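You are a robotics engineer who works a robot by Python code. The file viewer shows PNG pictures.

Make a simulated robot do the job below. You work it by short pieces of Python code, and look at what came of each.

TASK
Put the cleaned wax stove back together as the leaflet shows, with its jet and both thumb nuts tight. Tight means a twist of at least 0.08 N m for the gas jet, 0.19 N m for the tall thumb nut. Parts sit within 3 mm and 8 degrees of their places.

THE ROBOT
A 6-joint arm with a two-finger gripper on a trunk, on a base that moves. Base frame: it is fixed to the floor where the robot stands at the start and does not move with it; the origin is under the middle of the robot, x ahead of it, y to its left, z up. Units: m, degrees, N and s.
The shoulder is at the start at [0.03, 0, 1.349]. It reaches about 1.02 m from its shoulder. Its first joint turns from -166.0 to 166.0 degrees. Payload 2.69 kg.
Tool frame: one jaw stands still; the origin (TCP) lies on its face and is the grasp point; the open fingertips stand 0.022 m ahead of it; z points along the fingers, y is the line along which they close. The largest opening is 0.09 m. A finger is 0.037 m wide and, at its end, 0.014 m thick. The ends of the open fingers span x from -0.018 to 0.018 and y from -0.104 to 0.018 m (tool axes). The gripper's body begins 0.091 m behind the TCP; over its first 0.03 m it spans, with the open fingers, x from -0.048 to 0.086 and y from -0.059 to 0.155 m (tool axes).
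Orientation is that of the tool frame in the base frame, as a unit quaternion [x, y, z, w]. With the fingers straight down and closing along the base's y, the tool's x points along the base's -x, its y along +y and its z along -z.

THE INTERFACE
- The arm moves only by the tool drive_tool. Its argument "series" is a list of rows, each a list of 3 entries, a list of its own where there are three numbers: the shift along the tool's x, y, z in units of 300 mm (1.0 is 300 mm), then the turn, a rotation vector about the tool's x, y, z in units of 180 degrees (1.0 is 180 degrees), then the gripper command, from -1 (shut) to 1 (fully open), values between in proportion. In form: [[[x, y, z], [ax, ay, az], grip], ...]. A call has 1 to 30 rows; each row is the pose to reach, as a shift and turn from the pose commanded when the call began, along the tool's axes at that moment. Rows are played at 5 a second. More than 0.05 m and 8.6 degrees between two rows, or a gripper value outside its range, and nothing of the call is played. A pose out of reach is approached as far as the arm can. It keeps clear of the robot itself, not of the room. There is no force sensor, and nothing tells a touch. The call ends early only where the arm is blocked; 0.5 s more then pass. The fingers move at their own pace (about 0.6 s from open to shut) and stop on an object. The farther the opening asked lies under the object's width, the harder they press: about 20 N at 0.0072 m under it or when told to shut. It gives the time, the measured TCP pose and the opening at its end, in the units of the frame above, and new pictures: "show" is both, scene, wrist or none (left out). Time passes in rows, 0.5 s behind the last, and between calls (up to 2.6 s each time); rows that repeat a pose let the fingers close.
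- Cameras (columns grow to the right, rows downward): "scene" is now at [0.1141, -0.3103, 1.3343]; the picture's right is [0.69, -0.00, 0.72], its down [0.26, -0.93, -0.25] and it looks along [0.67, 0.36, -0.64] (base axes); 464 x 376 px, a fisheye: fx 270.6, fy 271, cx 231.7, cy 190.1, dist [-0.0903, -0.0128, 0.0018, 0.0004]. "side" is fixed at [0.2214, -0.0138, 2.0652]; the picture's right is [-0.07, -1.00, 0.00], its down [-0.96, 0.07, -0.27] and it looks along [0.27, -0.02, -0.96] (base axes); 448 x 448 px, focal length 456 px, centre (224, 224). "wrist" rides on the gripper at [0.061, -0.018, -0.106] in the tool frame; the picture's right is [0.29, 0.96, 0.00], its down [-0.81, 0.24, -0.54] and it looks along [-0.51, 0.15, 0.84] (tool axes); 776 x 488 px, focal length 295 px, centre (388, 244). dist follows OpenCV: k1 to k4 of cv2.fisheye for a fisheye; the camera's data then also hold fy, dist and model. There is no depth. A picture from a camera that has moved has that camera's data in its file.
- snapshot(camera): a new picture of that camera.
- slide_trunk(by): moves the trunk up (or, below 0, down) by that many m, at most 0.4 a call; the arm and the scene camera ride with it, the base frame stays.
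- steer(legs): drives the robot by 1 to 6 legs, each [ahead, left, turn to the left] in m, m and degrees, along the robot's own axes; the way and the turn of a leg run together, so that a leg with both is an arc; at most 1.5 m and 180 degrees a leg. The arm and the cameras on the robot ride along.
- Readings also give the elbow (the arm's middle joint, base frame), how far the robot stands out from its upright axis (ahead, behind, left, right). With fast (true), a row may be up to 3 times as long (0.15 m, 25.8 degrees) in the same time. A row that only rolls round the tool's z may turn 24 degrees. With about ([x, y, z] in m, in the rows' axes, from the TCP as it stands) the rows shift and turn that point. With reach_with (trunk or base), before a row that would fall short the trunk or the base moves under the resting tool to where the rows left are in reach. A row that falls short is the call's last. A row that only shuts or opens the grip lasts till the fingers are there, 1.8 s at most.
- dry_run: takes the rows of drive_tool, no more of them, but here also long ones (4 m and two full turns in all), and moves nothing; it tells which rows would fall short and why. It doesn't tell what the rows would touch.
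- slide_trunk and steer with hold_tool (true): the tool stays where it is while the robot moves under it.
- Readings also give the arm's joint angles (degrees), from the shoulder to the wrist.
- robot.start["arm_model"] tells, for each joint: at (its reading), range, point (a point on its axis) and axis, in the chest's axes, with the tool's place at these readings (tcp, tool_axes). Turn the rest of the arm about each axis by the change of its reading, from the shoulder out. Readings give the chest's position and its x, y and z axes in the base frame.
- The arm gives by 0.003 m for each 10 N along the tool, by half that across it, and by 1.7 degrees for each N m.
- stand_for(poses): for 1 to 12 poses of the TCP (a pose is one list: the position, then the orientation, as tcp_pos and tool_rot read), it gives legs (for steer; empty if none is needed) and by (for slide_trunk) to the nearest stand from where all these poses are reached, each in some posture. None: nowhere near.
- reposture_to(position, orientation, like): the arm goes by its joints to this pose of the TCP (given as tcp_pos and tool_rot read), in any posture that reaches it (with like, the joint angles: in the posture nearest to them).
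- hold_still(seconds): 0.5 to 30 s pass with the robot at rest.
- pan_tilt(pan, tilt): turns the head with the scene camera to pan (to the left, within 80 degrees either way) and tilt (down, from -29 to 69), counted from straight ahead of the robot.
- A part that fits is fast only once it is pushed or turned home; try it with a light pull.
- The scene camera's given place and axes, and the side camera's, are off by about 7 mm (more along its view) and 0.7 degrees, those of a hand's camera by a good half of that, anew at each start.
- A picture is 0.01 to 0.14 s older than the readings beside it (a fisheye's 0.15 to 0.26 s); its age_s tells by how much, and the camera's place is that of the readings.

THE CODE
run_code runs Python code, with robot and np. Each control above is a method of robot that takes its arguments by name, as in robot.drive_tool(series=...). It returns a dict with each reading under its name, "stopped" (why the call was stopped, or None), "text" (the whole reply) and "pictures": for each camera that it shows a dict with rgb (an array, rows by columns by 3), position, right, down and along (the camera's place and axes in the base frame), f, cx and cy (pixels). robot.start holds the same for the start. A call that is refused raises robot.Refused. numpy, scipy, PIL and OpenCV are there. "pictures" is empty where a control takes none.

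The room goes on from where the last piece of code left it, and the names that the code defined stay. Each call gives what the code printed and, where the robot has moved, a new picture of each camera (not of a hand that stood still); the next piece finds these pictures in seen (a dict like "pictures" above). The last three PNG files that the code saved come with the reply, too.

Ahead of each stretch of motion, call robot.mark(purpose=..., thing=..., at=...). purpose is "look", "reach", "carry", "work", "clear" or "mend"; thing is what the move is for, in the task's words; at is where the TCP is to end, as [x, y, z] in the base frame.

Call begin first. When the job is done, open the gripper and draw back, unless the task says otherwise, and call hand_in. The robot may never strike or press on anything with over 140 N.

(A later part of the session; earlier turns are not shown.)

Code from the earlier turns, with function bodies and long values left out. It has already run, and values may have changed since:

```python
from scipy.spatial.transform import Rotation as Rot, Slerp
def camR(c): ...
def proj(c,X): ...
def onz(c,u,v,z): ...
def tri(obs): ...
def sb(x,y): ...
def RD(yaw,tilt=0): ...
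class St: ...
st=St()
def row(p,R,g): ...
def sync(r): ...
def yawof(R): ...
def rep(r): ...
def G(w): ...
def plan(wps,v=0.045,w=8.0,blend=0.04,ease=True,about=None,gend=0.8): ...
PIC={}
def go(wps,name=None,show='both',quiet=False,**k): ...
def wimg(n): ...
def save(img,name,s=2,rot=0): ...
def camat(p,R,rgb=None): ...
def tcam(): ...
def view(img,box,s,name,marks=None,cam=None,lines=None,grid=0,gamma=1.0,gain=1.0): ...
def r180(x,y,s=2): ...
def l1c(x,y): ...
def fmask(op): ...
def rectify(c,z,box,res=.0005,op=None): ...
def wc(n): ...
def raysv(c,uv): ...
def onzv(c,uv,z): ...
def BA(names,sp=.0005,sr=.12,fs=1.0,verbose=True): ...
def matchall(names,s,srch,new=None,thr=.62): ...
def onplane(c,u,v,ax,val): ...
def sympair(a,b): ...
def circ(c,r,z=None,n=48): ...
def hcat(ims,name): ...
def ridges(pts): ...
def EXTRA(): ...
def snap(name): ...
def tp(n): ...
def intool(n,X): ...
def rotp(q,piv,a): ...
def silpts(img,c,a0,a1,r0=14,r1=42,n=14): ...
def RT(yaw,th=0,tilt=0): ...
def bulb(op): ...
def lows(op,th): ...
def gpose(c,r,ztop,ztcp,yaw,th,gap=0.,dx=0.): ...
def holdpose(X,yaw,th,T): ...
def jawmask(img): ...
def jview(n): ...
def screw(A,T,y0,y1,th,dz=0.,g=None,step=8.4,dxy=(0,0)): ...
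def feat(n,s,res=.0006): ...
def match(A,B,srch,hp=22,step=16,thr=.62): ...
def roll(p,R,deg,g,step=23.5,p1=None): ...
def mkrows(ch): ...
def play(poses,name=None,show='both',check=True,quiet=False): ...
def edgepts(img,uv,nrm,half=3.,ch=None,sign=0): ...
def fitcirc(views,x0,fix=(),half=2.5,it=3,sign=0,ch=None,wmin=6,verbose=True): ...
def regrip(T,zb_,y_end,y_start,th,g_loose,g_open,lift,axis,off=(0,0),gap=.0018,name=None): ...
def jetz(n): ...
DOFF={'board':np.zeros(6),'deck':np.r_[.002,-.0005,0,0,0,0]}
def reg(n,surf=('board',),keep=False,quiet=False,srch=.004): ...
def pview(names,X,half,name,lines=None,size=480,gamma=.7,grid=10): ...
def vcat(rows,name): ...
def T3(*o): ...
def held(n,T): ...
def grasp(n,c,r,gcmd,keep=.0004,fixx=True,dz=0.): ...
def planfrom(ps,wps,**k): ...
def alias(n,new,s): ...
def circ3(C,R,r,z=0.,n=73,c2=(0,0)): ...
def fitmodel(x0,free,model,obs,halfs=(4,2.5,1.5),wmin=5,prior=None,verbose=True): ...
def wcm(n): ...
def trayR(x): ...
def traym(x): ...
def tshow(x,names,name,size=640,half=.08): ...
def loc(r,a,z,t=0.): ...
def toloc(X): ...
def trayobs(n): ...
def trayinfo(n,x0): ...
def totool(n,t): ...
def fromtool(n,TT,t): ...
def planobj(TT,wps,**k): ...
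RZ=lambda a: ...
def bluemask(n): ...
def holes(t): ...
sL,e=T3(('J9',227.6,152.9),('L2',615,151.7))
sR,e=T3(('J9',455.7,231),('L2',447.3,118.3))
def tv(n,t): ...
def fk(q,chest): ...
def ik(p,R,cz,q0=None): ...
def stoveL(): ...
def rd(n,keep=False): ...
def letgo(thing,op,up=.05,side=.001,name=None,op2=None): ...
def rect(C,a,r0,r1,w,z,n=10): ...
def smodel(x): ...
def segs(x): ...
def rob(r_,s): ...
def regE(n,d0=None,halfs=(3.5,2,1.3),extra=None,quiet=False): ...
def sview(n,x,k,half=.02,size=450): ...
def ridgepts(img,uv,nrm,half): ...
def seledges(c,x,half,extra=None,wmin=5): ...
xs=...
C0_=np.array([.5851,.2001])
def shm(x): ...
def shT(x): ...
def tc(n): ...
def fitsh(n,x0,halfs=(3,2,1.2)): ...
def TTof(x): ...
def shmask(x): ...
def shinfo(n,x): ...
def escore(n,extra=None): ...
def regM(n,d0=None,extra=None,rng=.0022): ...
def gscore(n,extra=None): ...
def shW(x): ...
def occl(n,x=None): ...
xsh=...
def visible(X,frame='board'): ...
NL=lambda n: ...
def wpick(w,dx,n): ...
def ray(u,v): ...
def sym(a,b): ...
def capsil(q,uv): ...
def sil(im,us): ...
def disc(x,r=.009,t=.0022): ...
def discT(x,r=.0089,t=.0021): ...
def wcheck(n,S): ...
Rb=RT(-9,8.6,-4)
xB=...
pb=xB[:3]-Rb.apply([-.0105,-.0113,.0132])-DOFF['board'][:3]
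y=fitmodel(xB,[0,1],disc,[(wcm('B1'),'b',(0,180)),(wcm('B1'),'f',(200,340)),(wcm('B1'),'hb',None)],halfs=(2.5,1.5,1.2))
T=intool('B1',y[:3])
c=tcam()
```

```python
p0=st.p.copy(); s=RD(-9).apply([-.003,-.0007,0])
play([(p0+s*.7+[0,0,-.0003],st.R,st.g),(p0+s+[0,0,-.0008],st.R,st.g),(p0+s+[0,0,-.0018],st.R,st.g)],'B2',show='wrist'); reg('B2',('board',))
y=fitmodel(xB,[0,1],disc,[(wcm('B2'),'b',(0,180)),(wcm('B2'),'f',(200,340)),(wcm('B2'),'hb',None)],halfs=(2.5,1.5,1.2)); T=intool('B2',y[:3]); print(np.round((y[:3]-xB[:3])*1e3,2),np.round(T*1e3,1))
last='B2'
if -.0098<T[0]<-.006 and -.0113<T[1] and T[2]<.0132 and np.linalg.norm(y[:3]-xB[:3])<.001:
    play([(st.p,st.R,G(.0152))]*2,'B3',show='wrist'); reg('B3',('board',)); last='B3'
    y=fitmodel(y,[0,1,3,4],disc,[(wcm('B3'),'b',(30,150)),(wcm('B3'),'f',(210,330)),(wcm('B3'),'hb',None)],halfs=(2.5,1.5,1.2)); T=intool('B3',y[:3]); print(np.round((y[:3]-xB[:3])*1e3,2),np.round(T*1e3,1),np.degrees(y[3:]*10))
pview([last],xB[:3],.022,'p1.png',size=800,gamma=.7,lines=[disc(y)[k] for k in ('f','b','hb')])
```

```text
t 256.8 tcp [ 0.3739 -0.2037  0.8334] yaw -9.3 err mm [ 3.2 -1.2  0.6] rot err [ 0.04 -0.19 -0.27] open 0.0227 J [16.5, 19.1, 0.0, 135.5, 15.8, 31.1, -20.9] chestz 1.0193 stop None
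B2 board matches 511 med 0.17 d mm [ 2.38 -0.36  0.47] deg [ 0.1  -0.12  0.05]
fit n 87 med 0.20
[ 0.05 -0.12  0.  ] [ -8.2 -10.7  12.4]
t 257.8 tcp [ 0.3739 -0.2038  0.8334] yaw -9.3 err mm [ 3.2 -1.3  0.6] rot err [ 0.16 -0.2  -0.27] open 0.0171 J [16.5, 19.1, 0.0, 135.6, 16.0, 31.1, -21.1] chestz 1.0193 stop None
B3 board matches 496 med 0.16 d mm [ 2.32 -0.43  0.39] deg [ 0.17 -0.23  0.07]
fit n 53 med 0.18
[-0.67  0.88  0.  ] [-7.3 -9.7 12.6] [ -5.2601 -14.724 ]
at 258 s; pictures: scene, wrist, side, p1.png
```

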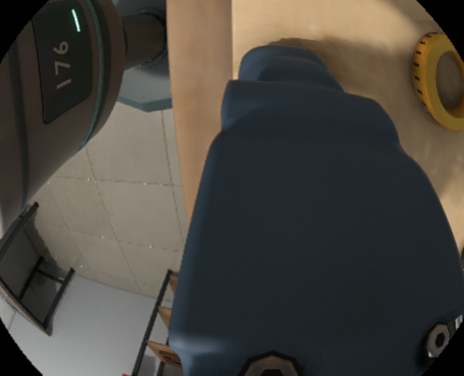

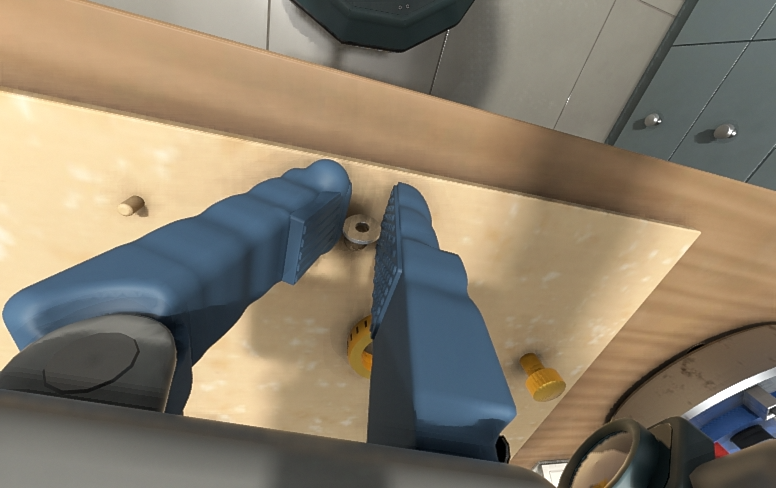

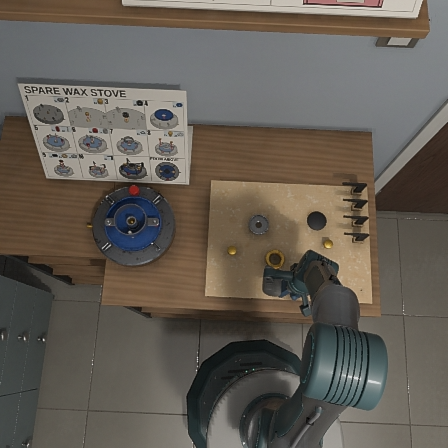

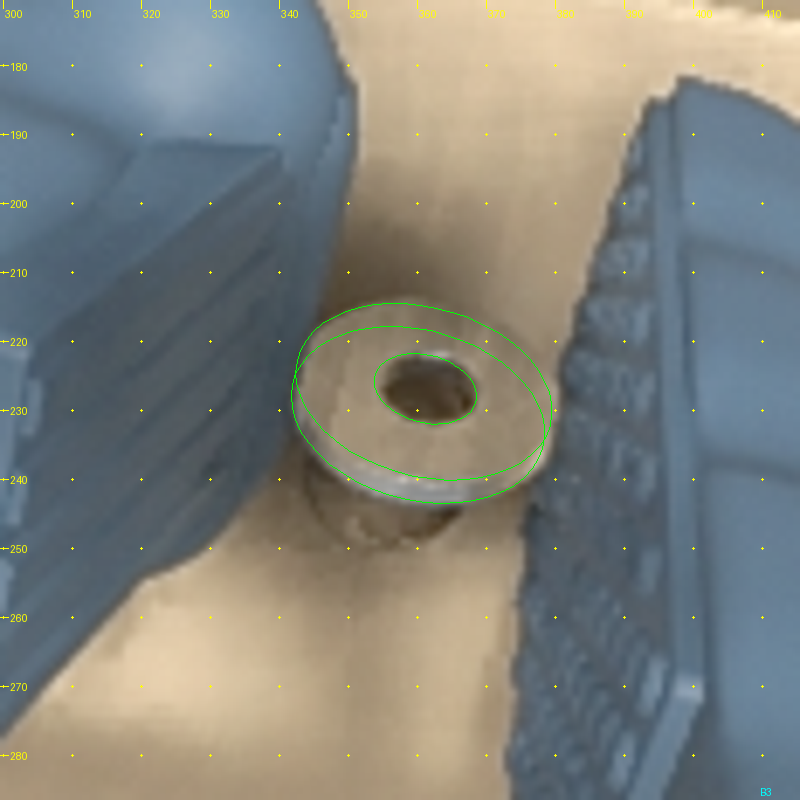

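```python
p0=st.p.copy(); nn=np.array([-.96,.12,.25])
robot.mark(purpose='carry',thing='washer',at=[.588,.125,.895])
play([(p0+nn*.001+[0,0,.0012],st.R,st.g),(p0+nn*.0028+[0,0,.003],st.R,st.g),(p0+nn*.003+[0,0,.009],st.R,st.g),(p0+nn*.003+[0,0,.02],st.R,st.g),(p0+nn*.003+[0,0,.032],st.R,st.g)],'B4',show='wrist')
def discH(x,r=.009,t=.0021):
    "in tool: centre, normal (towards the camera side) as tilt about tool z and y"
    n=Rot.from_rotvec([0,x[4]*10,x[3]*10]).apply([1,0,0]); a=np.cross([0,0,1.],n); a/=np.linalg.norm(a); b=np.cross(n,a)
    q=np.linspace(0,2*np.pi,49); cc=lambda r_,h: x[:3]+n*h+r_*(np.cos(q)[:,None]*a+np.sin(q)[:,None]*b)
    return {'u':cc(r,t/2),'d':cc(r,-t/2),'h':cc(.0036,t/2),'n':n}
def fitH(n,x0,free=(0,1,3,4)):
    c=tc(n); x=fitmodel(x0,free,discH,[(c,'u',(10,150)),(c,'d',(200,340)),(c,'h',None)],halfs=(2,1.5,1.2),wmin=2); print(np.round(x[:3]*1e3,2),np.round(np.degrees(x[3:]*10),1),np.round(discH(x)['n'],3)); return x
xH=np.r_[intool('B3',y[:3]),np.radians(0)/10,np.radians(11)/10]
xH=fitH('B4',xH); fitH('B4',xH,range(5))
M=discH(xH); view(wimg('B4'),(320,195,400,265),11,'p1.png',cam=tc('B4'),gamma=.7,lines=[M[k] for k in 'udh'])
```

```text
t 259.3 tcp [ 0.37   -0.2038  0.8676] yaw -9.3 err mm [ 2.2 -1.6  2. ] rot err [ 0.04 -0.19 -0.27] open 0.0171 J [16.6, 14.1, 0.0, 135.1, 13.7, 36.4, -18.6] chestz 1.0192 stop None
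fit n 58 med 0.16
[-7.08 -9.37 12.55] [-7.  14.3] [ 0.962 -0.12  -0.246]
fit n 59 med 0.15
[-7.52 -9.28 13.31] [-7.4 14.5] [ 0.96  -0.128 -0.25 ]
at 259 s; pictures: scene, wrist, side, p1.png
```

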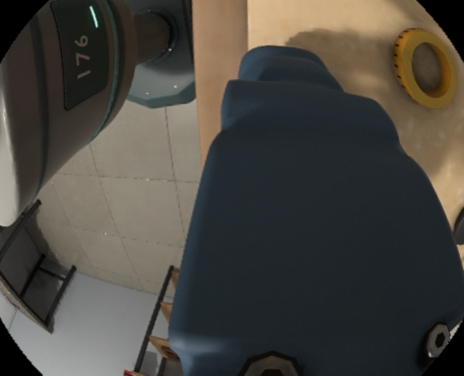

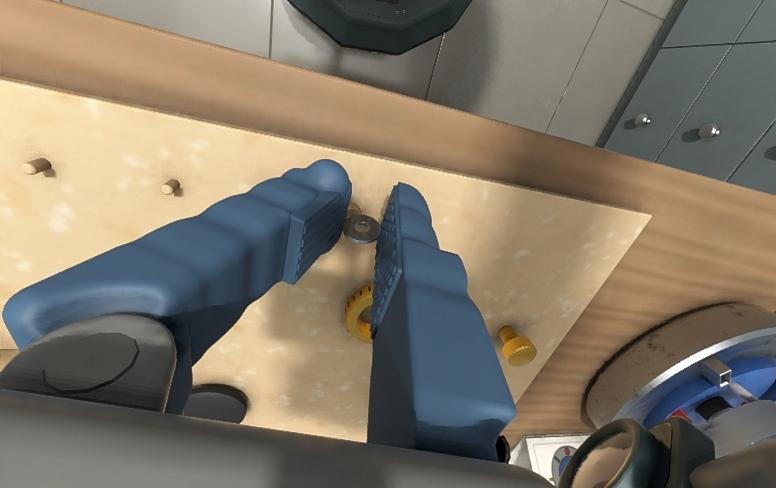

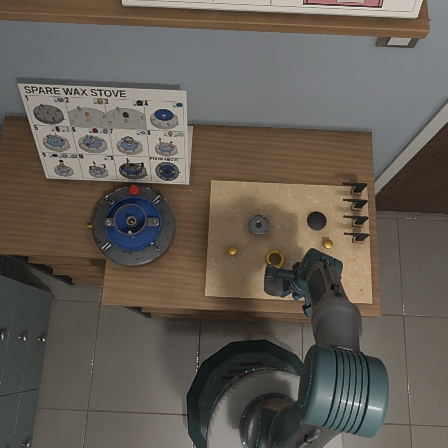

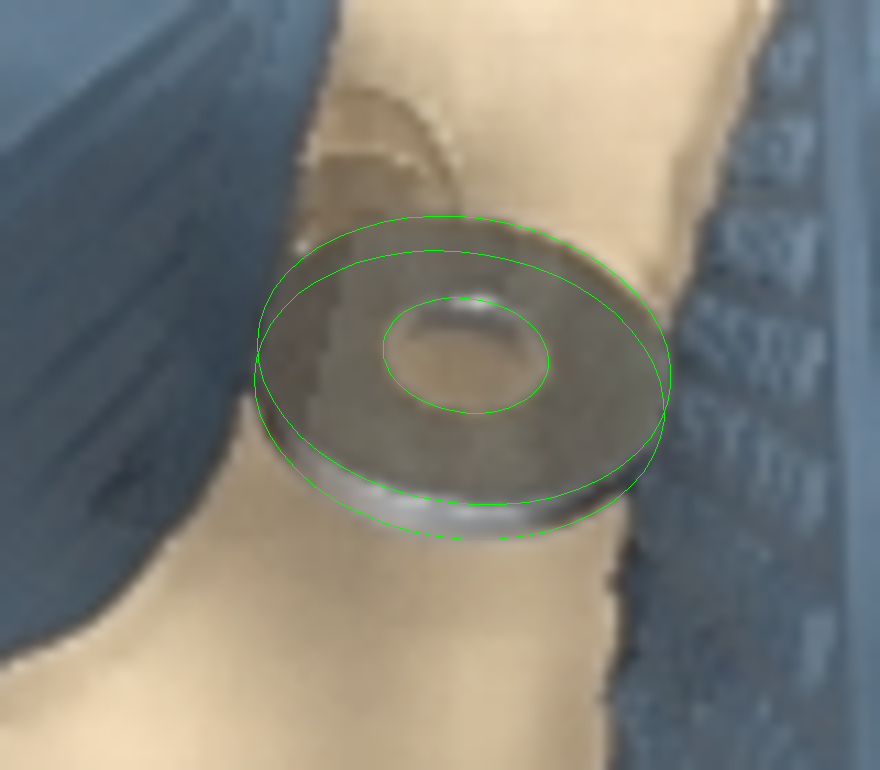

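```python
snap('B5'); print(PIC['B5']['r']['opening'])
x5=fitH('B5',xH); x3=fitH('B3',xH)
ims=[]
for n in ('B3','B4','B5'): ims.append(view(wimg(n),(335,205,385,255),12,None,cam=tc(n),gamma=.7,lines=[M[k] for k in 'ud']))
hcat(ims,'p1.png')
```

```text
0.0171
fit n 59 med 0.15
[-7.1  -9.34 12.55] [-7.4 14.2] [ 0.961 -0.127 -0.244]
fit n 58 med 0.24
[-7.21 -9.64 12.55] [-7.4 14.6] [ 0.96  -0.127 -0.251]
at 259 s; pictures: p1.png
```

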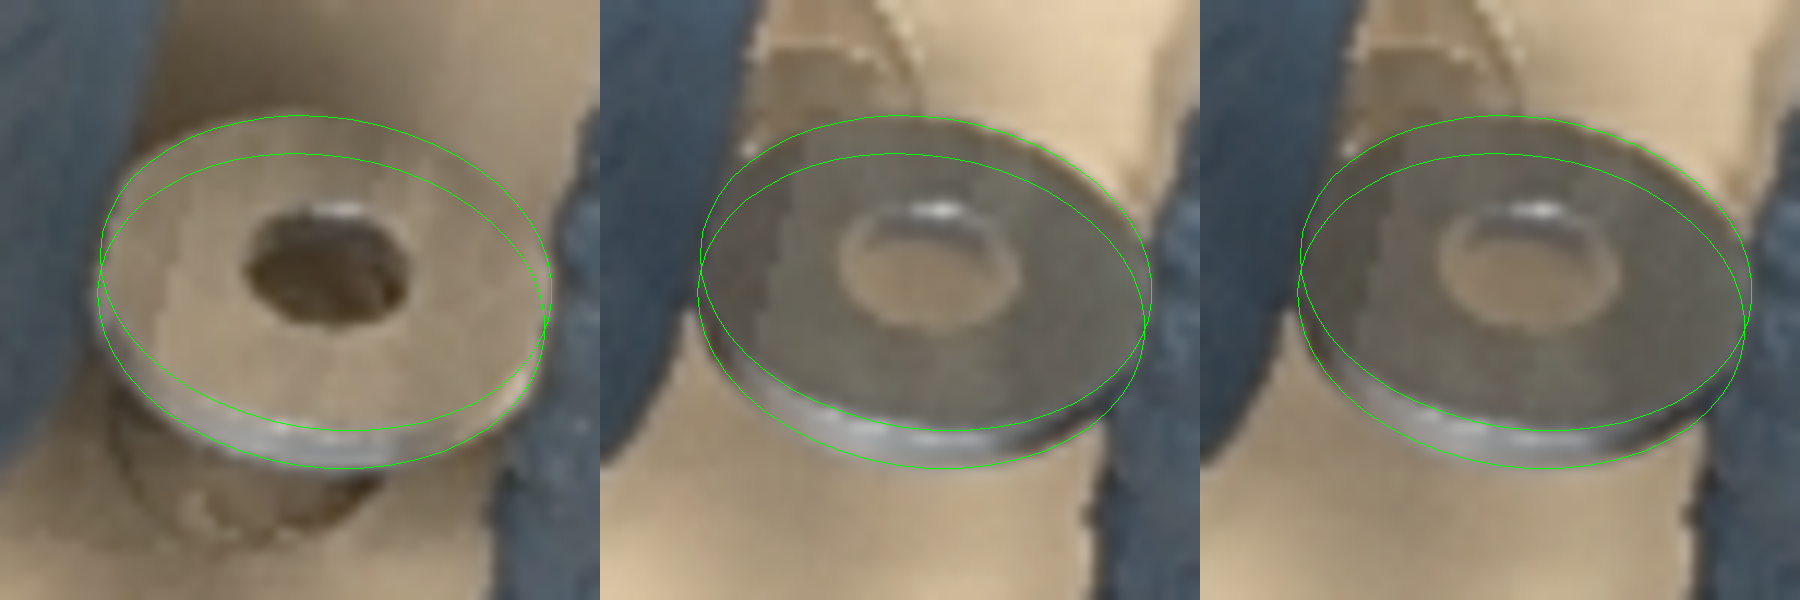

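```python
nH=np.array([.966,-.06,-.25]); nH/=np.linalg.norm(nH)
def Rlevel(nH,az):
    zt=np.array([0,0,1.]); f=zt-nH*(zt@nH); f/=np.linalg.norm(f)
    A=np.c_[f,np.cross(nH,f),nH]; F=np.array([np.cos(np.radians(az)),np.sin(np.radians(az)),0]); B=np.c_[F,np.cross([0,0,1.],F),[0,0,1.]]
    return Rot.from_matrix(B@A.T)
Rf=Rlevel(nH,74.5); print(np.round(Rf.as_matrix(),3), np.degrees((st.R.inv()*Rf).magnitude()))
DOFF['deck']=np.array([.0045,.0,.0005,np.radians(-.1),0,np.radians(.7)])
Tb=xH[:3].copy()
tgt=np.array([sR[0],sR[1]-.004,.8837+.008+.001])-DOFF['deck'][:3]; pf=tgt-Rf.apply(Tb)
p0=st.p.copy()
ps=plan([(p0+[.03,.02,.06],None,None,.03),(pf+[-.006,-.025,.035],Rf,None,.035),(pf,Rf,None,.014)],blend=[.03,.015],w=7.5); print(len(ps))
q=np.array([16.6,14.1,0,135.1,13.7,36.4,-18.6]); low=1
for p,R,g in ps:
    q,er=ik(p,R,1.02,q); B_=p+R.apply([[x_,y_,z_] for x_ in (-.048,.086) for y_ in (-.059,.155) for z_ in (-.091,-.121)])
    print(np.round(p,3),q[[0,1,3,4,5,6]],er,round(B_[:,2].min(),3),round(B_[:,0].max(),3))
print(robot.dry_run(series=mkrows(ps))['text'])
```

```text
[[ 0.126  0.958  0.259]
 [ 0.224 -0.282  0.933]
 [ 0.966 -0.06  -0.25 ]] 112.48317643782529
21
[ 0.375 -0.198  0.879] [ 15.  13. 134.  13.  39. -17.] 0.0 0.957 0.453
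[ 0.387 -0.189  0.905] [ 14.  11. 131.  12.  43. -14.] 0.0 0.982 0.466
[ 0.404 -0.171  0.923] [ 12.  12. 127.  14.  49.  -9.] 0.0 0.996 0.494
[ 0.417 -0.152  0.927] [ 11.  14. 123.  19.  53.  -6.] 0.0 0.991 0.525
[ 0.429 -0.134  0.927] [ 11.  17. 121.  23.  57.  -2.] 0.0 0.983 0.553
[ 0.441 -0.116  0.928] [ 10.  20. 118.  28.  60.   1.] 0.0 0.975 0.579
[ 0.452 -0.098  0.929] [ 10.  22. 116.  32.  62.   4.] 0.0 0.967 0.603
[ 0.464 -0.08   0.93 ] [ 10.  24. 115.  37.  64.   8.] 0.0 0.959 0.624
[ 0.476 -0.062  0.93 ] [  9.  26. 113.  42.  66.  11.] 0.0 0.951 0.642
[ 0.488 -0.043  0.931] [  9.  28. 112.  48.  67.  14.] 0.0 0.944 0.658
[ 0.5   -0.025  0.932] [  8.  30. 112.  53.  68.  17.] 0.0 0.938 0.671
[ 0.511 -0.007  0.933] [  7.  32. 112.  59.  69.  19.] 0.0 0.932 0.681
[0.523 0.011 0.933] [  6.  33. 112.  66.  69.  22.] 0.0 0.927 0.688
[0.535 0.029 0.934] [  5.  34. 112.  72.  70.  24.] 0.0 0.923 0.693
[0.547 0.048 0.935] [  4.  36. 113.  79.  70.  26.] 0.0 0.92 0.697
[0.559 0.066 0.935] [  2.  37. 114.  86.  70.  28.] 0.0 0.917 0.698
[0.57  0.084 0.936] [  0.  38. 115.  94.  70.  30.] 0.0 0.913 0.708
[0.578 0.1   0.929] [ -2.  40. 115.  99.  70.  30.] 0.0 0.896 0.714
[0.581 0.108 0.918] [ -3.  41. 114. 101.  69.  29.] 0.0 0.885 0.716
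[0.583 0.116 0.907] [ -4.  43. 113. 102.  69.  28.] 0.0 0.874 0.718
[0.583 0.12  0.902] [ -4.  43. 113. 102.  69.  27.] 0.0 0.869 0.719
every row is in reach
at 259 s; pictures: scene, wrist, side
```

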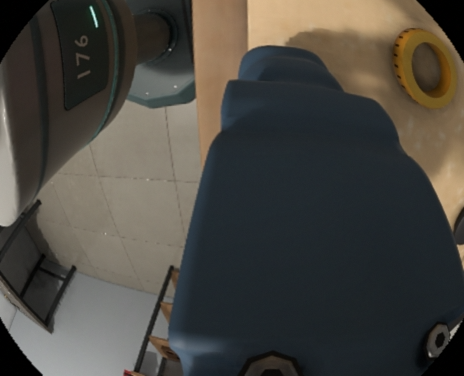

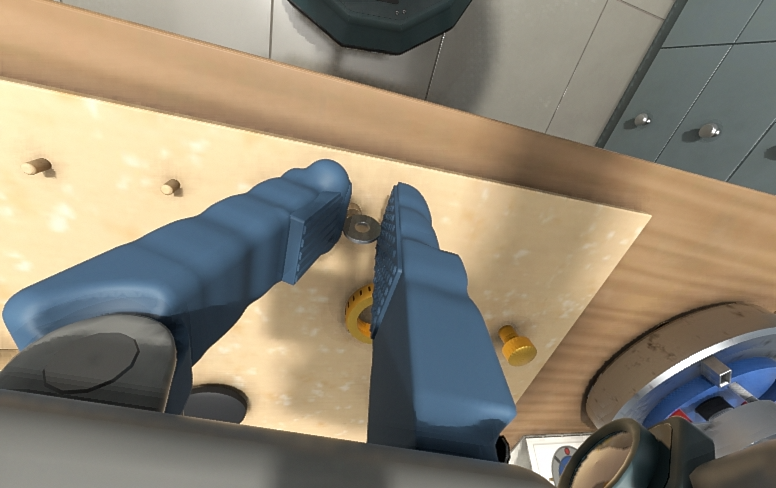

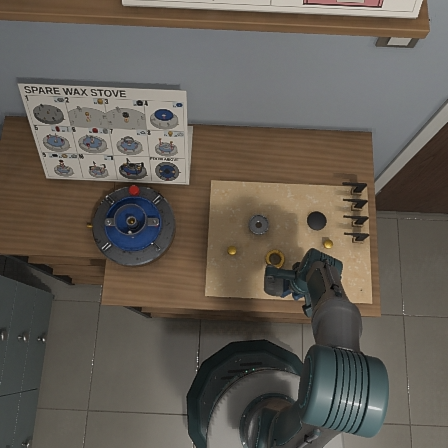

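```python
robot.mark(purpose='carry',thing='washer',at=[float(a) for a in pf+[0,.004,-.011]])
play(ps,'B6')
xH=fitH('B6',xH)
PIC['B6']['d']=DOFF['deck'].copy(); regM('B6',extra=occl('B6'),rng=.003)
M=discH(xH); p,R=tp('B6'); X=held('B6',xH[:3]); print(np.round((X-[0,0,.00105]-sR)*1e3,2),np.round(R.apply(M['n']),3))
Lw=[p+R.apply(M['u']),circ(sR,.0023),circ(sL,.0023),circ([*C0_,.8803],.013)]+list(smodel(xs).values())+list(shW(xsh).values())
view(wimg('B6'),(150,60,600,360),3.6,'p1.png',cam=wc('B6'),lines=Lw,gamma=.8)
```

```text
t 264.5 tcp [0.5878 0.1178 0.9012] yaw -119.2 err mm [ 4.4 -2.1 -0.4] rot err [-0.04 -0.05 -0.04] open 0.0171 J [-3.8, 43.1, 0.0, 113.1, 102.1, 69.1, 27.3] chestz 1.0206 stop None
fit n 56 med 0.25
[-7.27 -9.73 12.55] [-7.5 14.8] [ 0.958 -0.129 -0.255]
B6 edges 118 med 0.13 d mm [ 6.11 -0.96 -0.56] deg [ 0.05 -0.02  0.58]
scores [85, 85, 85, 84]
[ 1.11 -4.97  6.75] [-0.069  0.011  0.998]
at 264 s; pictures: scene, wrist, side, p1.png
```

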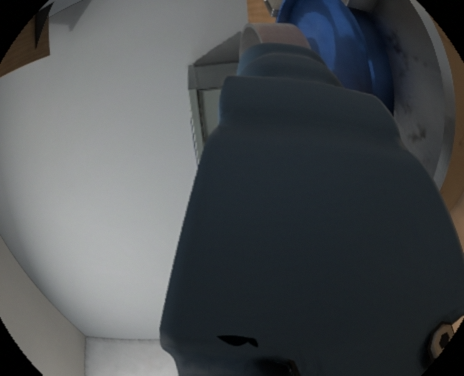

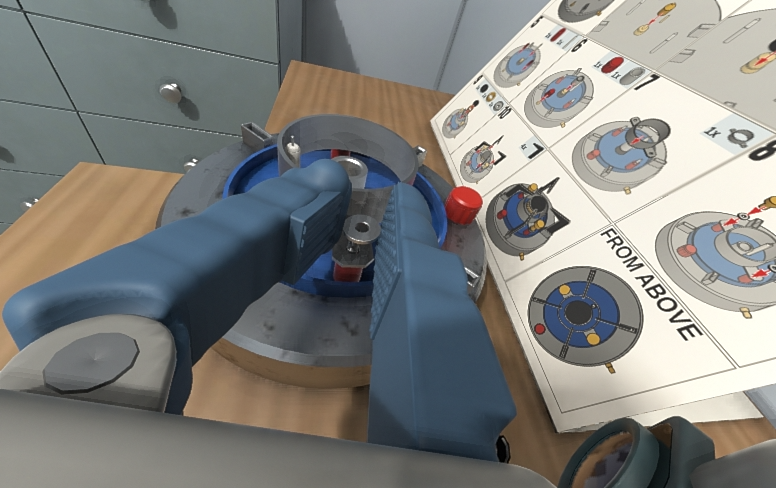

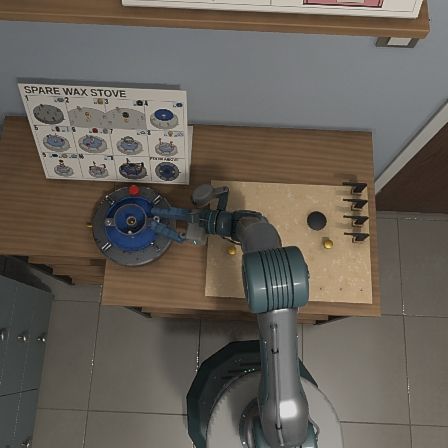

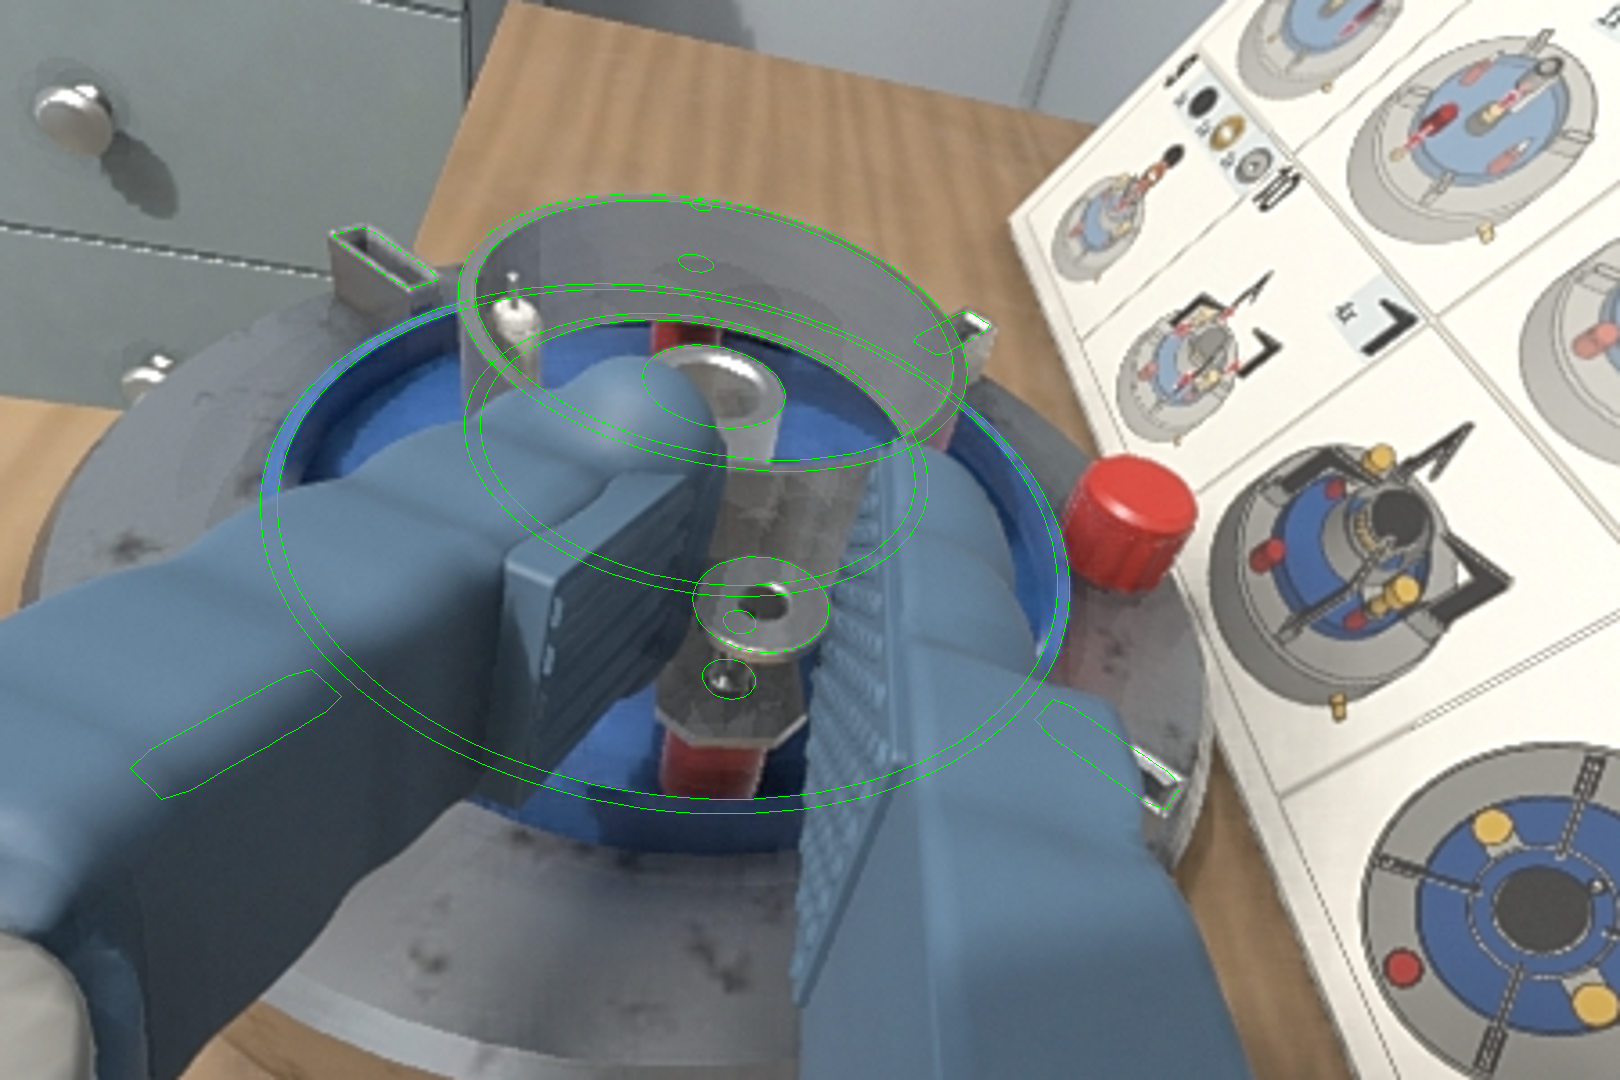

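```python
def bcheck(n):
    global xH
    xH=fitH(n,xH); PIC[n]['d']=DOFF['deck'].copy(); regM(n,extra=occl(n),rng=.001); DOFF['deck']=PIC[n]['d'].copy()
    M=discH(xH); p,R=tp(n); X=held(n,xH[:3]); e=X-[0,0,.00105]-sR; print('offset',np.round(e*1e3,2))
    pview([n],X,.02,'p1.png',size=800,gamma=.7,lines=[p+R.apply(M['u']),p+R.apply(M['h']),circ(sR,.0023),shW(xsh)['h1']]); return e
DOFF['deck']=PIC['B6']['d'].copy()
p0=st.p.copy()
play([(p0+[-.0006,.003,-.0012],st.R,st.g),(p0+[-.001,.0048,-.003],st.R,st.g),(p0+[-.001,.0048,-.0048],st.R,st.g)],'B7',show='wrist')
e=bcheck('B7')
```

```text
t 265.7 tcp [0.5857 0.1224 0.8964] yaw -119.1 err mm [ 3.3 -2.3 -0.4] rot err [ 0.01 -0.13 -0.08] open 0.0171 J [-4.4, 43.6, 0.0, 113.1, 102.8, 69.0, 26.7] chestz 1.0205 stop None
fit n 58 med 0.21
[-7.21 -9.71 12.55] [-7.3 15.1] [ 0.957 -0.126 -0.259]
B7 edges 125 med 0.12 d mm [ 5.6  -0.69 -0.28] deg [ 0.1  -0.08  0.56]
scores [93, 93, 92, 92]
offset [-0.35  0.13  2.28]
at 266 s; pictures: scene, wrist, side, p1.png
```

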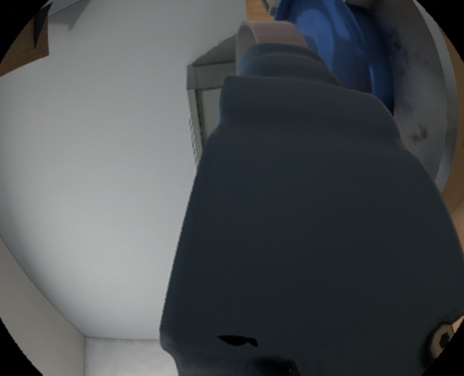

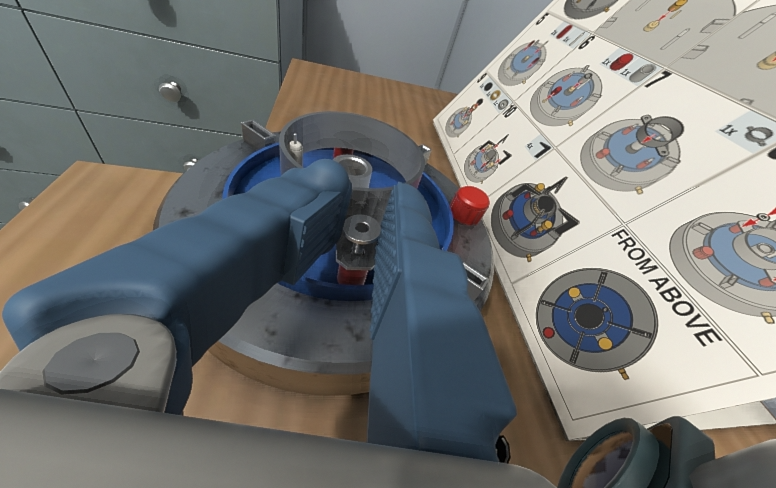

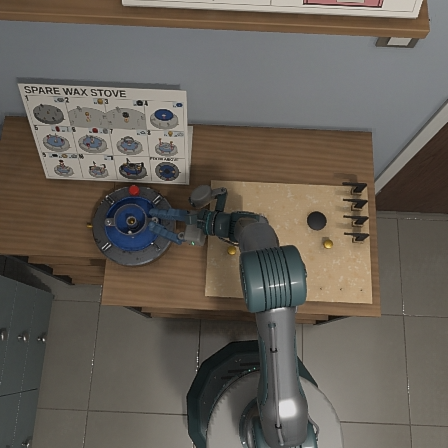

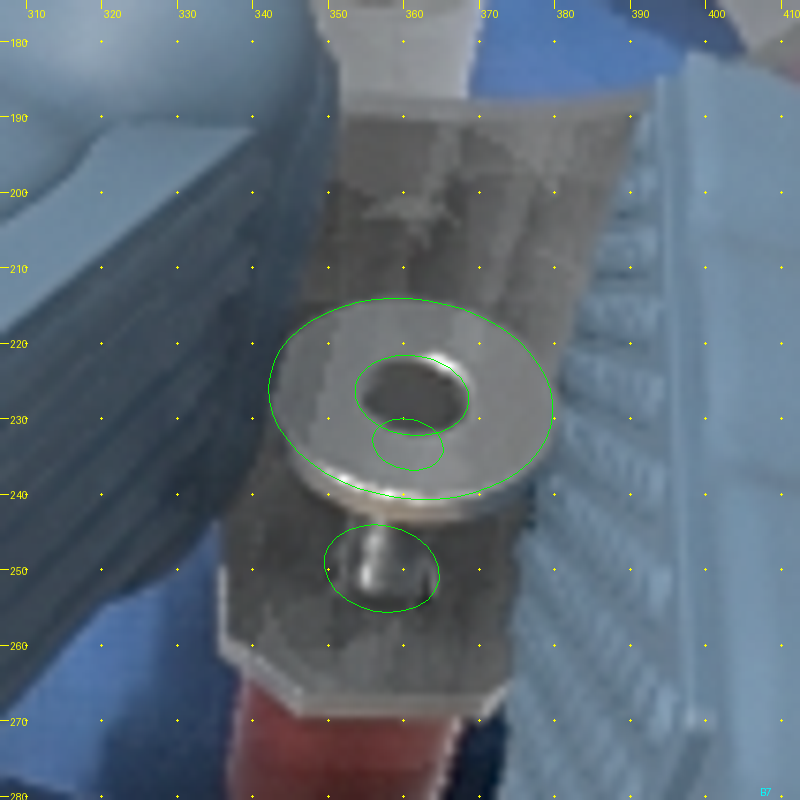

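```python
p0=st.p.copy()
play([(p0+[.0002,0,-z],st.R,st.g) for z in (.0012,.0024,.0033)],'B8',show='wrist')
e=bcheck('B8')
```

```text
t 266.9 tcp [0.5864 0.123  0.8943] yaw -119.5 err mm [ 3.8 -1.7  0.8] rot err [ 0.03 -0.    0.02] open 0.0163 J [-4.4, 44.1, 0.0, 112.9, 102.9, 69.1, 26.4] chestz 1.0205 stop None
fit n 50 med 0.17
[-7.53 -8.99 12.55] [ 4.6 16.3] [ 0.956  0.079 -0.281]
B8 edges 127 med 0.10 d mm [ 6.05 -0.74 -0.5 ] deg [ 0.11 -0.07  0.55]
scores [96, 96, 96, 96]
offset [ 0.95 -0.19 -1.58]
at 267 s; pictures: scene, wrist, side, p1.png
```

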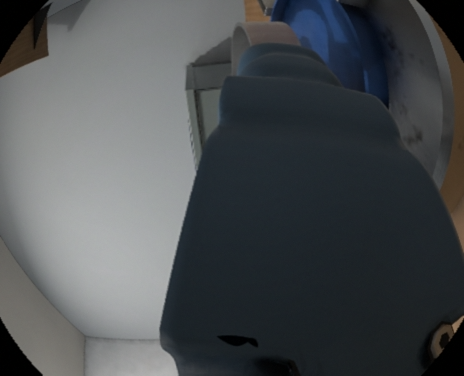

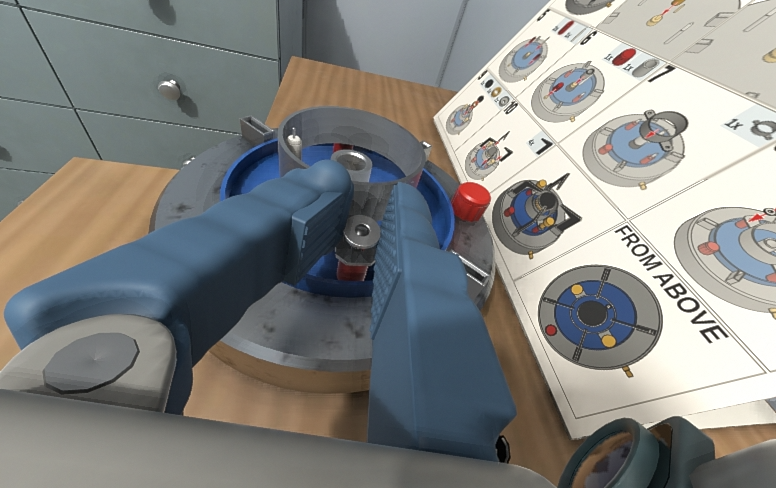

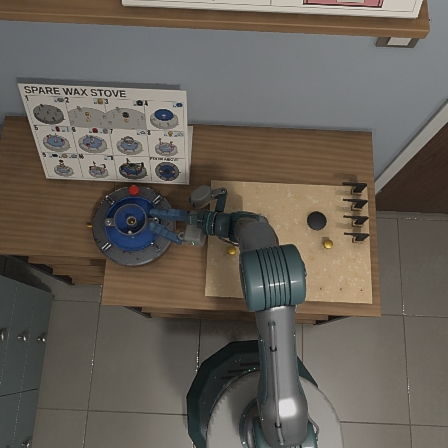

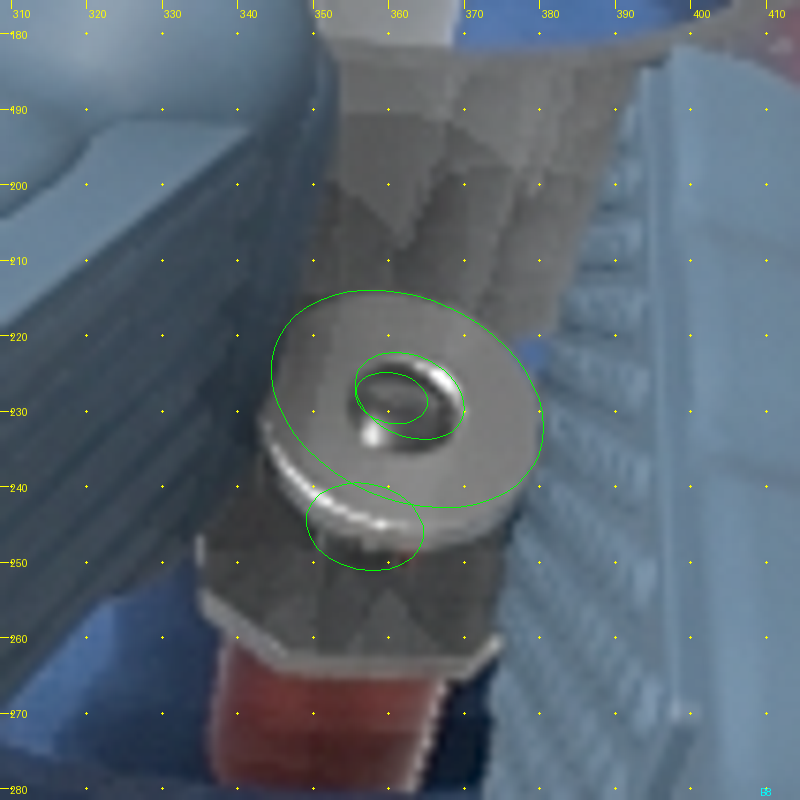

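```python
snap('B9'); PIC['B9']['d']=PIC['B8']['d'].copy(); print(PIC['B9']['r']['opening'])
best=[]
for az in (-5,8,18):
    for el in (20,30):
        c=tc('B9'); x=np.r_[-.0082,-.0092,.0125,np.radians(az)/10,np.radians(el)/10]
        x=fitmodel(x,(0,1,3,4),discH,[(c,'u',(-20,140)),(c,'d',(190,330)),(c,'h',None)],halfs=(3,2,1.2),wmin=2); p,R=tp('B9')
        print(np.round(x[:3]*1e3,2),np.round(np.degrees(x[3:]*10),1),np.round((held('B9',x[:3])-sR)*1e3,2),np.round(R.apply(discH(x)['n']),2))
M=discH(x)
hcat([view(wimg(n),(335,205,390,260),15,None,cam=wc(n),gamma=.8,gain=1.3,lines=l) for n,l in (('B8',[]),('B9',[p+R.apply(M[k]) for k in 'udh']+[circ(sR,.0022),circ(sR-[0,0,.0008],.003)]))],'p1.png')
```

```text
0.0163
fit n 49 med 0.19
[-8.61 -9.24 12.5 ] [-2.3 26.6] [ 0.56 -0.41 -1.55] [-0.04 -0.21  0.98]
fit n 48 med 0.18
[-8.6  -9.25 12.5 ] [-2.2 26.6] [ 0.55 -0.41 -1.54] [-0.04 -0.21  0.98]
fit n 48 med 0.20
[-8.61 -9.25 12.5 ] [-2.  26.2] [ 0.55 -0.41 -1.55] [-0.03 -0.2   0.98]
fit n 48 med 0.18
[-8.61 -9.26 12.5 ] [-2.  26.4] [ 0.54 -0.41 -1.54] [-0.03 -0.21  0.98]
fit n 48 med 0.18
[-8.62 -9.25 12.5 ] [-2.3 26.3] [ 0.55 -0.41 -1.56] [-0.04 -0.2   0.98]
fit n 48 med 0.17
[-8.6  -9.25 12.5 ] [-1.9 26.5] [ 0.55 -0.41 -1.54] [-0.03 -0.21  0.98]
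at 267 s; pictures: p1.png
```

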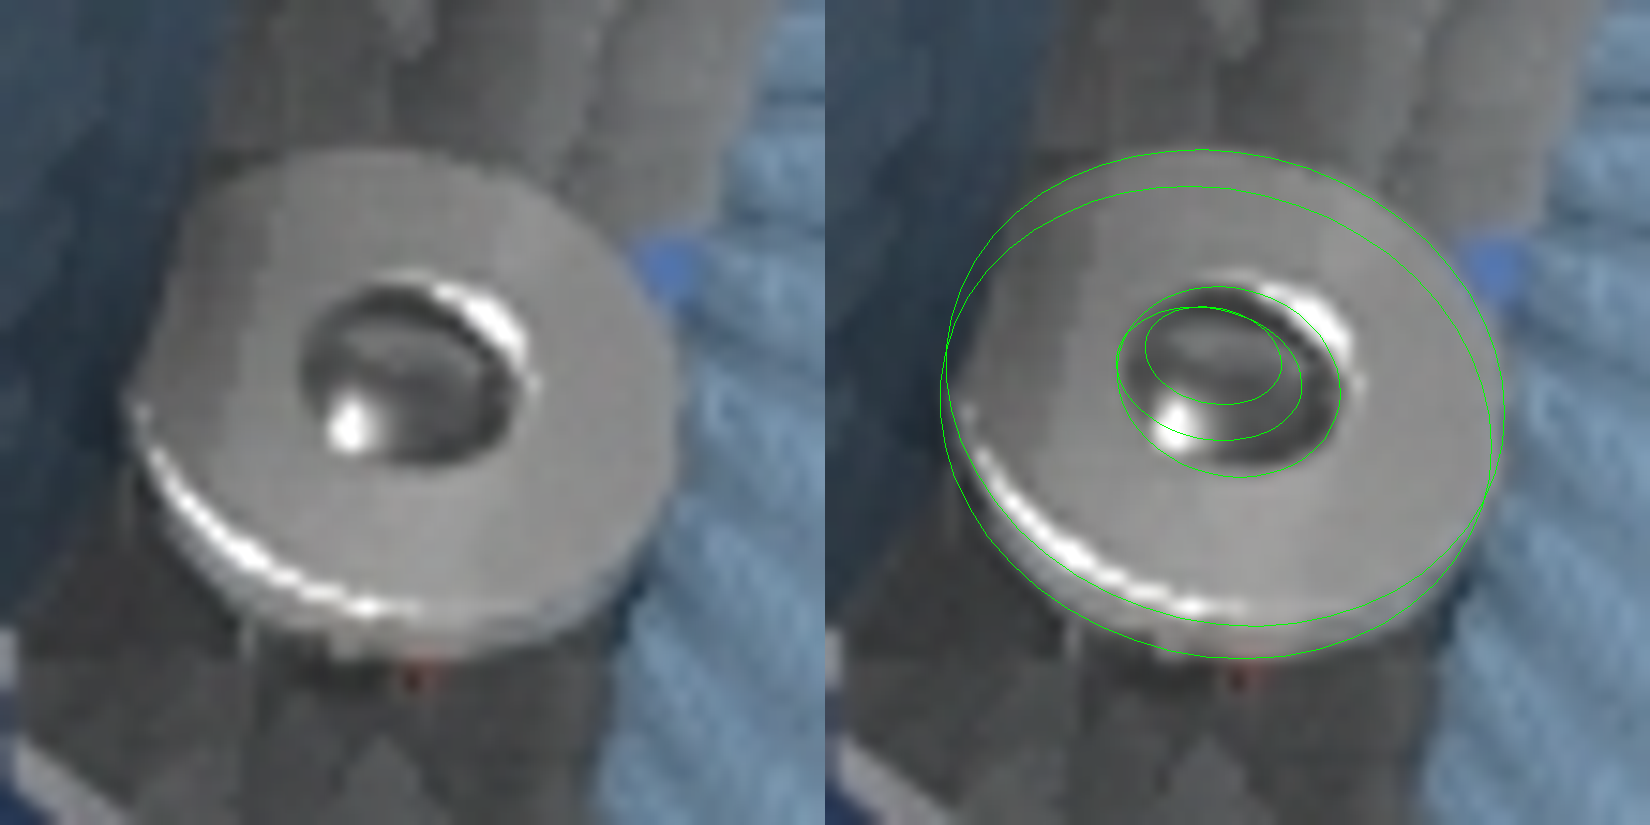

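```python
p0=st.p.copy(); dd=np.array([-.0002,.0003,0])
play([(p0+dd+[0,0,-.001],st.R,st.g),(p0+dd+[0,0,-.002],st.R,st.g),(p0+dd+[0,0,-.002],st.R,st.g),(p0+dd+[0,0,-.002],st.R,G(.021)),(p0+dd+[.0007,-.0002,-.0015],st.R,G(.021))],'B10',show='wrist')
PIC['B10']['d']=DOFF['deck'].copy(); regM('B10',extra=occl('B10'),rng=.001)
X=np.array([*sR[:2],.8733])
pview(['B10'],X,.022,'p1.png',size=800,gamma=.7,lines=[circ(X,.009),circ(sR,.0023)])
```

```text
t 268.2 tcp [0.5881 0.1208 0.8925] yaw -119.6 err mm [ 5.  -4.   0.5] rot err [-0.02  0.07  0.06] open 0.0211 J [-4.3, 44.3, 0.0, 112.8, 102.9, 69.2, 26.3] chestz 1.0205 stop None
B10 edges 122 med 0.11 d mm [ 5.67 -1.42 -0.65] deg [ 0.12 -0.07  0.56]
scores [95, 94, 94, 94]
at 268 s; pictures: scene, wrist, side, p1.png
```

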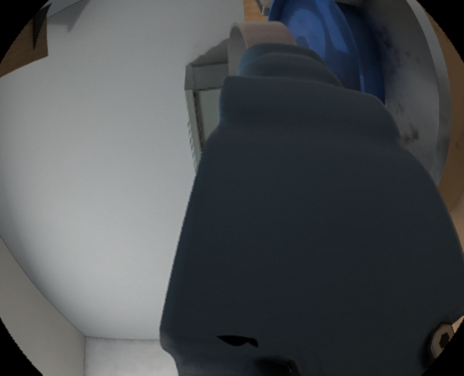

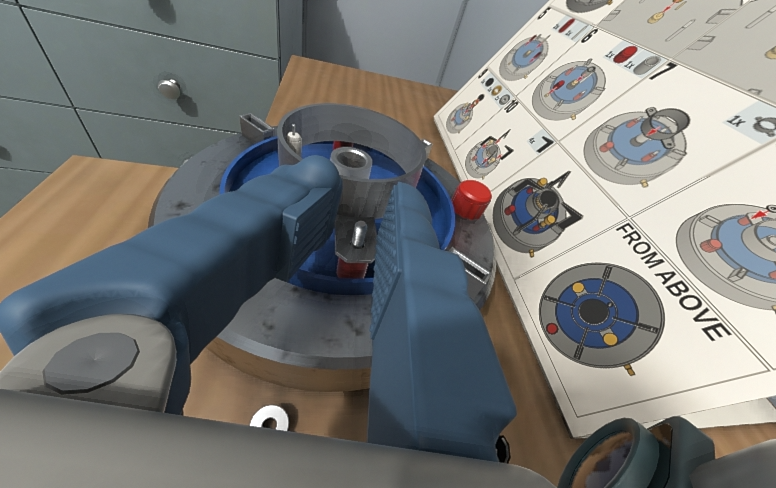

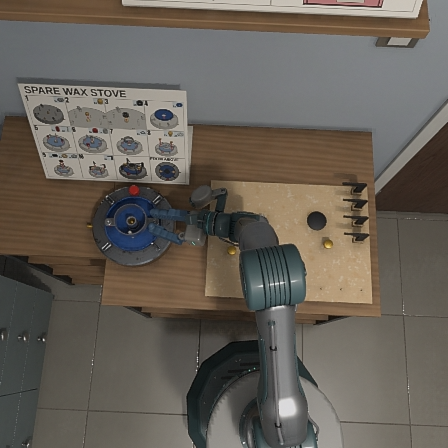

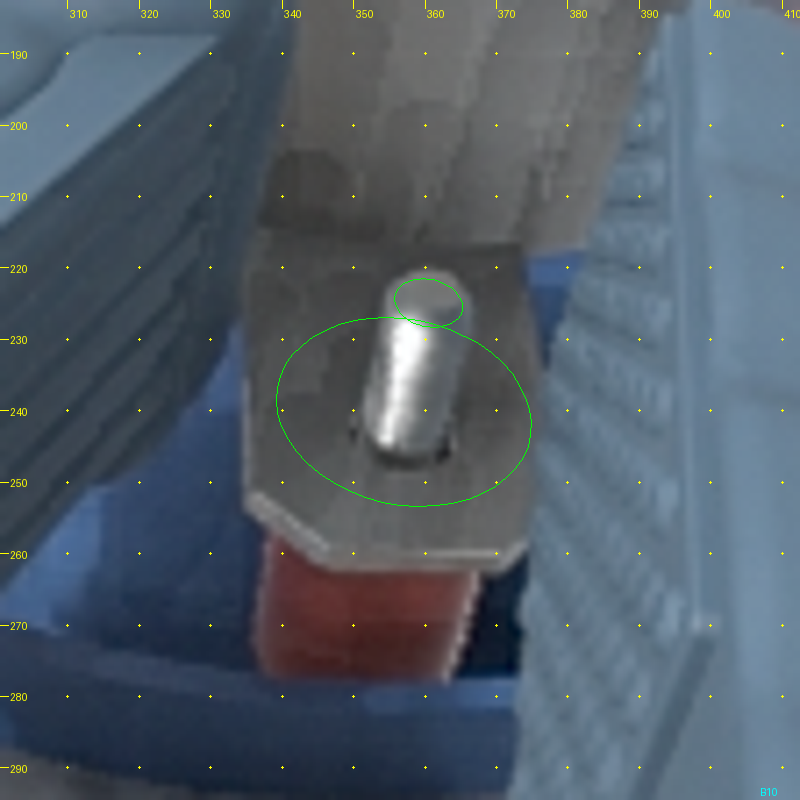

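```python
snap('B11'); PIC['B11']['d']=PIC['B10']['d'].copy()
sd=robot.snapshot(camera='side')['pictures']['side']
Wf=onz(wc('B11'),270,419,.8015); print(Wf,toloc(Wf))
hcat([view(wimg('B10'),(220,370,330,460),6,None,grid=10),view(wimg('B11'),(220,370,330,460),6,None,grid=10),view(sd['rgb'],(140,200,240,300),6,None,cam=sd,marks=[Wf+[-.003,.012,0]],gamma=.7)],'p1.png')
```

```text
[0.5398 0.0786 0.8015] [-0.0385 -0.1238 -0.0425]
at 268 s; pictures: p1.png
```

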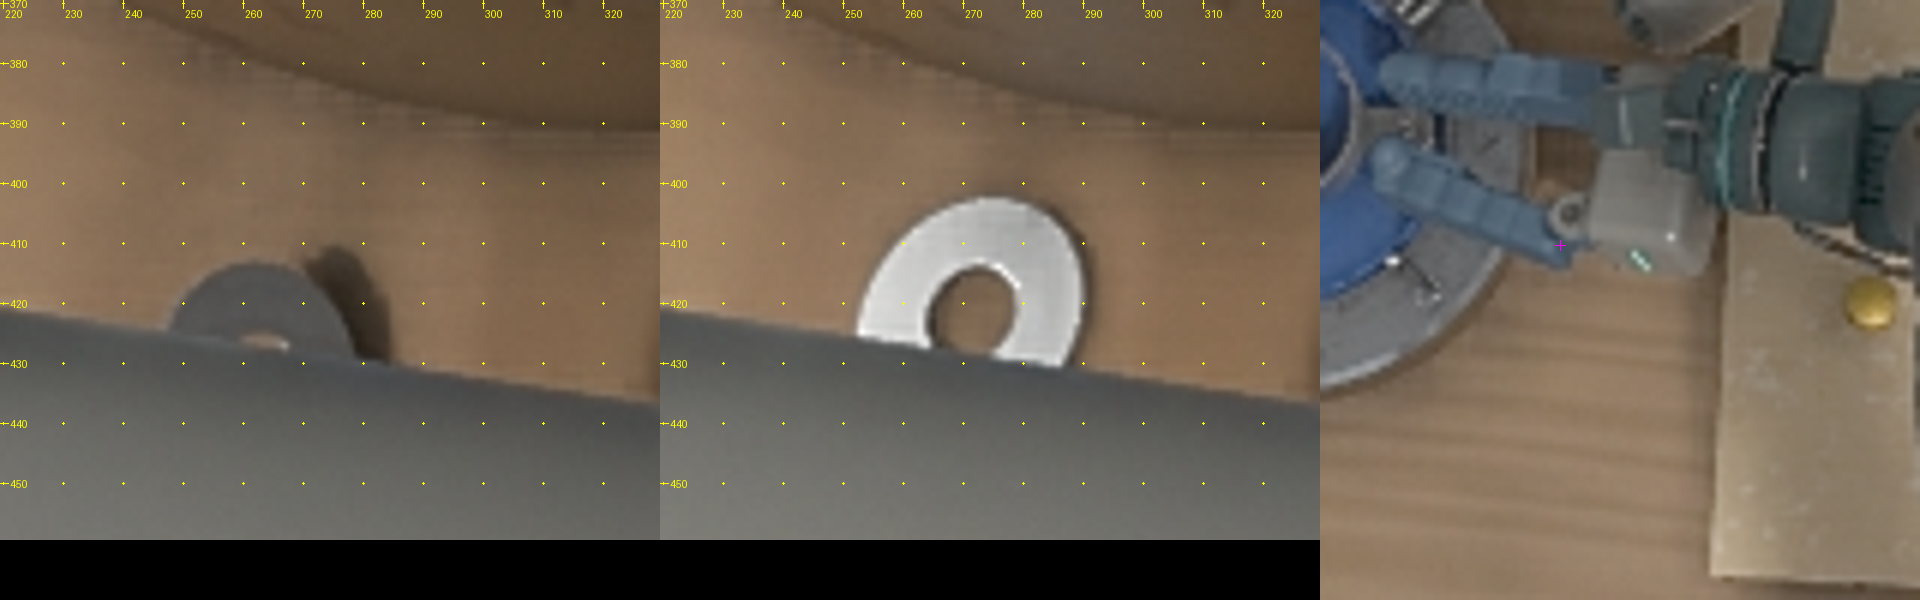

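```python
zB=.7995
c=wc('B11')
xf=fitcirc([(c,(20,170))],[*onz(c,271.5,421,.8016)[:2],.8016,.009],fix=(2,3),half=3); print(np.hypot(*(xf[:2]-C0_)))
for uv in [(250,381),(270,386),(290,389.5),(310,391)]: q=onz(c,*uv,zB); print('stove foot r',np.hypot(*(q[:2]-C0_)))
print('corner',T3(('U0',488.5,67),('S2',628,323),('L1',723,199.5),('B0',668,220)))
print([np.round(bulb(o)*1e3,1) for o in (0,.002,.02,.04,.06,.08,.09)])
ims=pview(['U0','B0','L1'],[.372,-.003,.805],.035,None,size=600,gamma=.8)
hcat(ims,'p1.png')
hcat([view(wimg('U0'),(380,0,776,250),2.5,None,grid=20),view(wimg('B0'),(480,100,776,350),2.5,None,grid=20)],'p2.png')
```

```text
circle [540.59  76.96 801.6    9.  ] n 30 med 0.08
0.13093705687288118
stove foot r 0.11581329567487665
stove foot r 0.1146849960020769
stove foot r 0.11389762114110707
stove foot r 0.11314782235861767
corner (array([0.3753, 0.0143, 0.8091]), [0.0003, 0.0006, 0.0009, 0.0005])
[array([  0. , -13.4,   3.3]), array([  0. , -15.3,   4. ]), array([  0. , -32.9,   8.8]), array([  0. , -52.7,  10. ]), array([  0. , -72.9,   6.8]), array([  0. , -91.9,  -0.7]), array([   0. , -100.7,   -6. ])]
at 268 s; pictures: p1.png, p2.png
```

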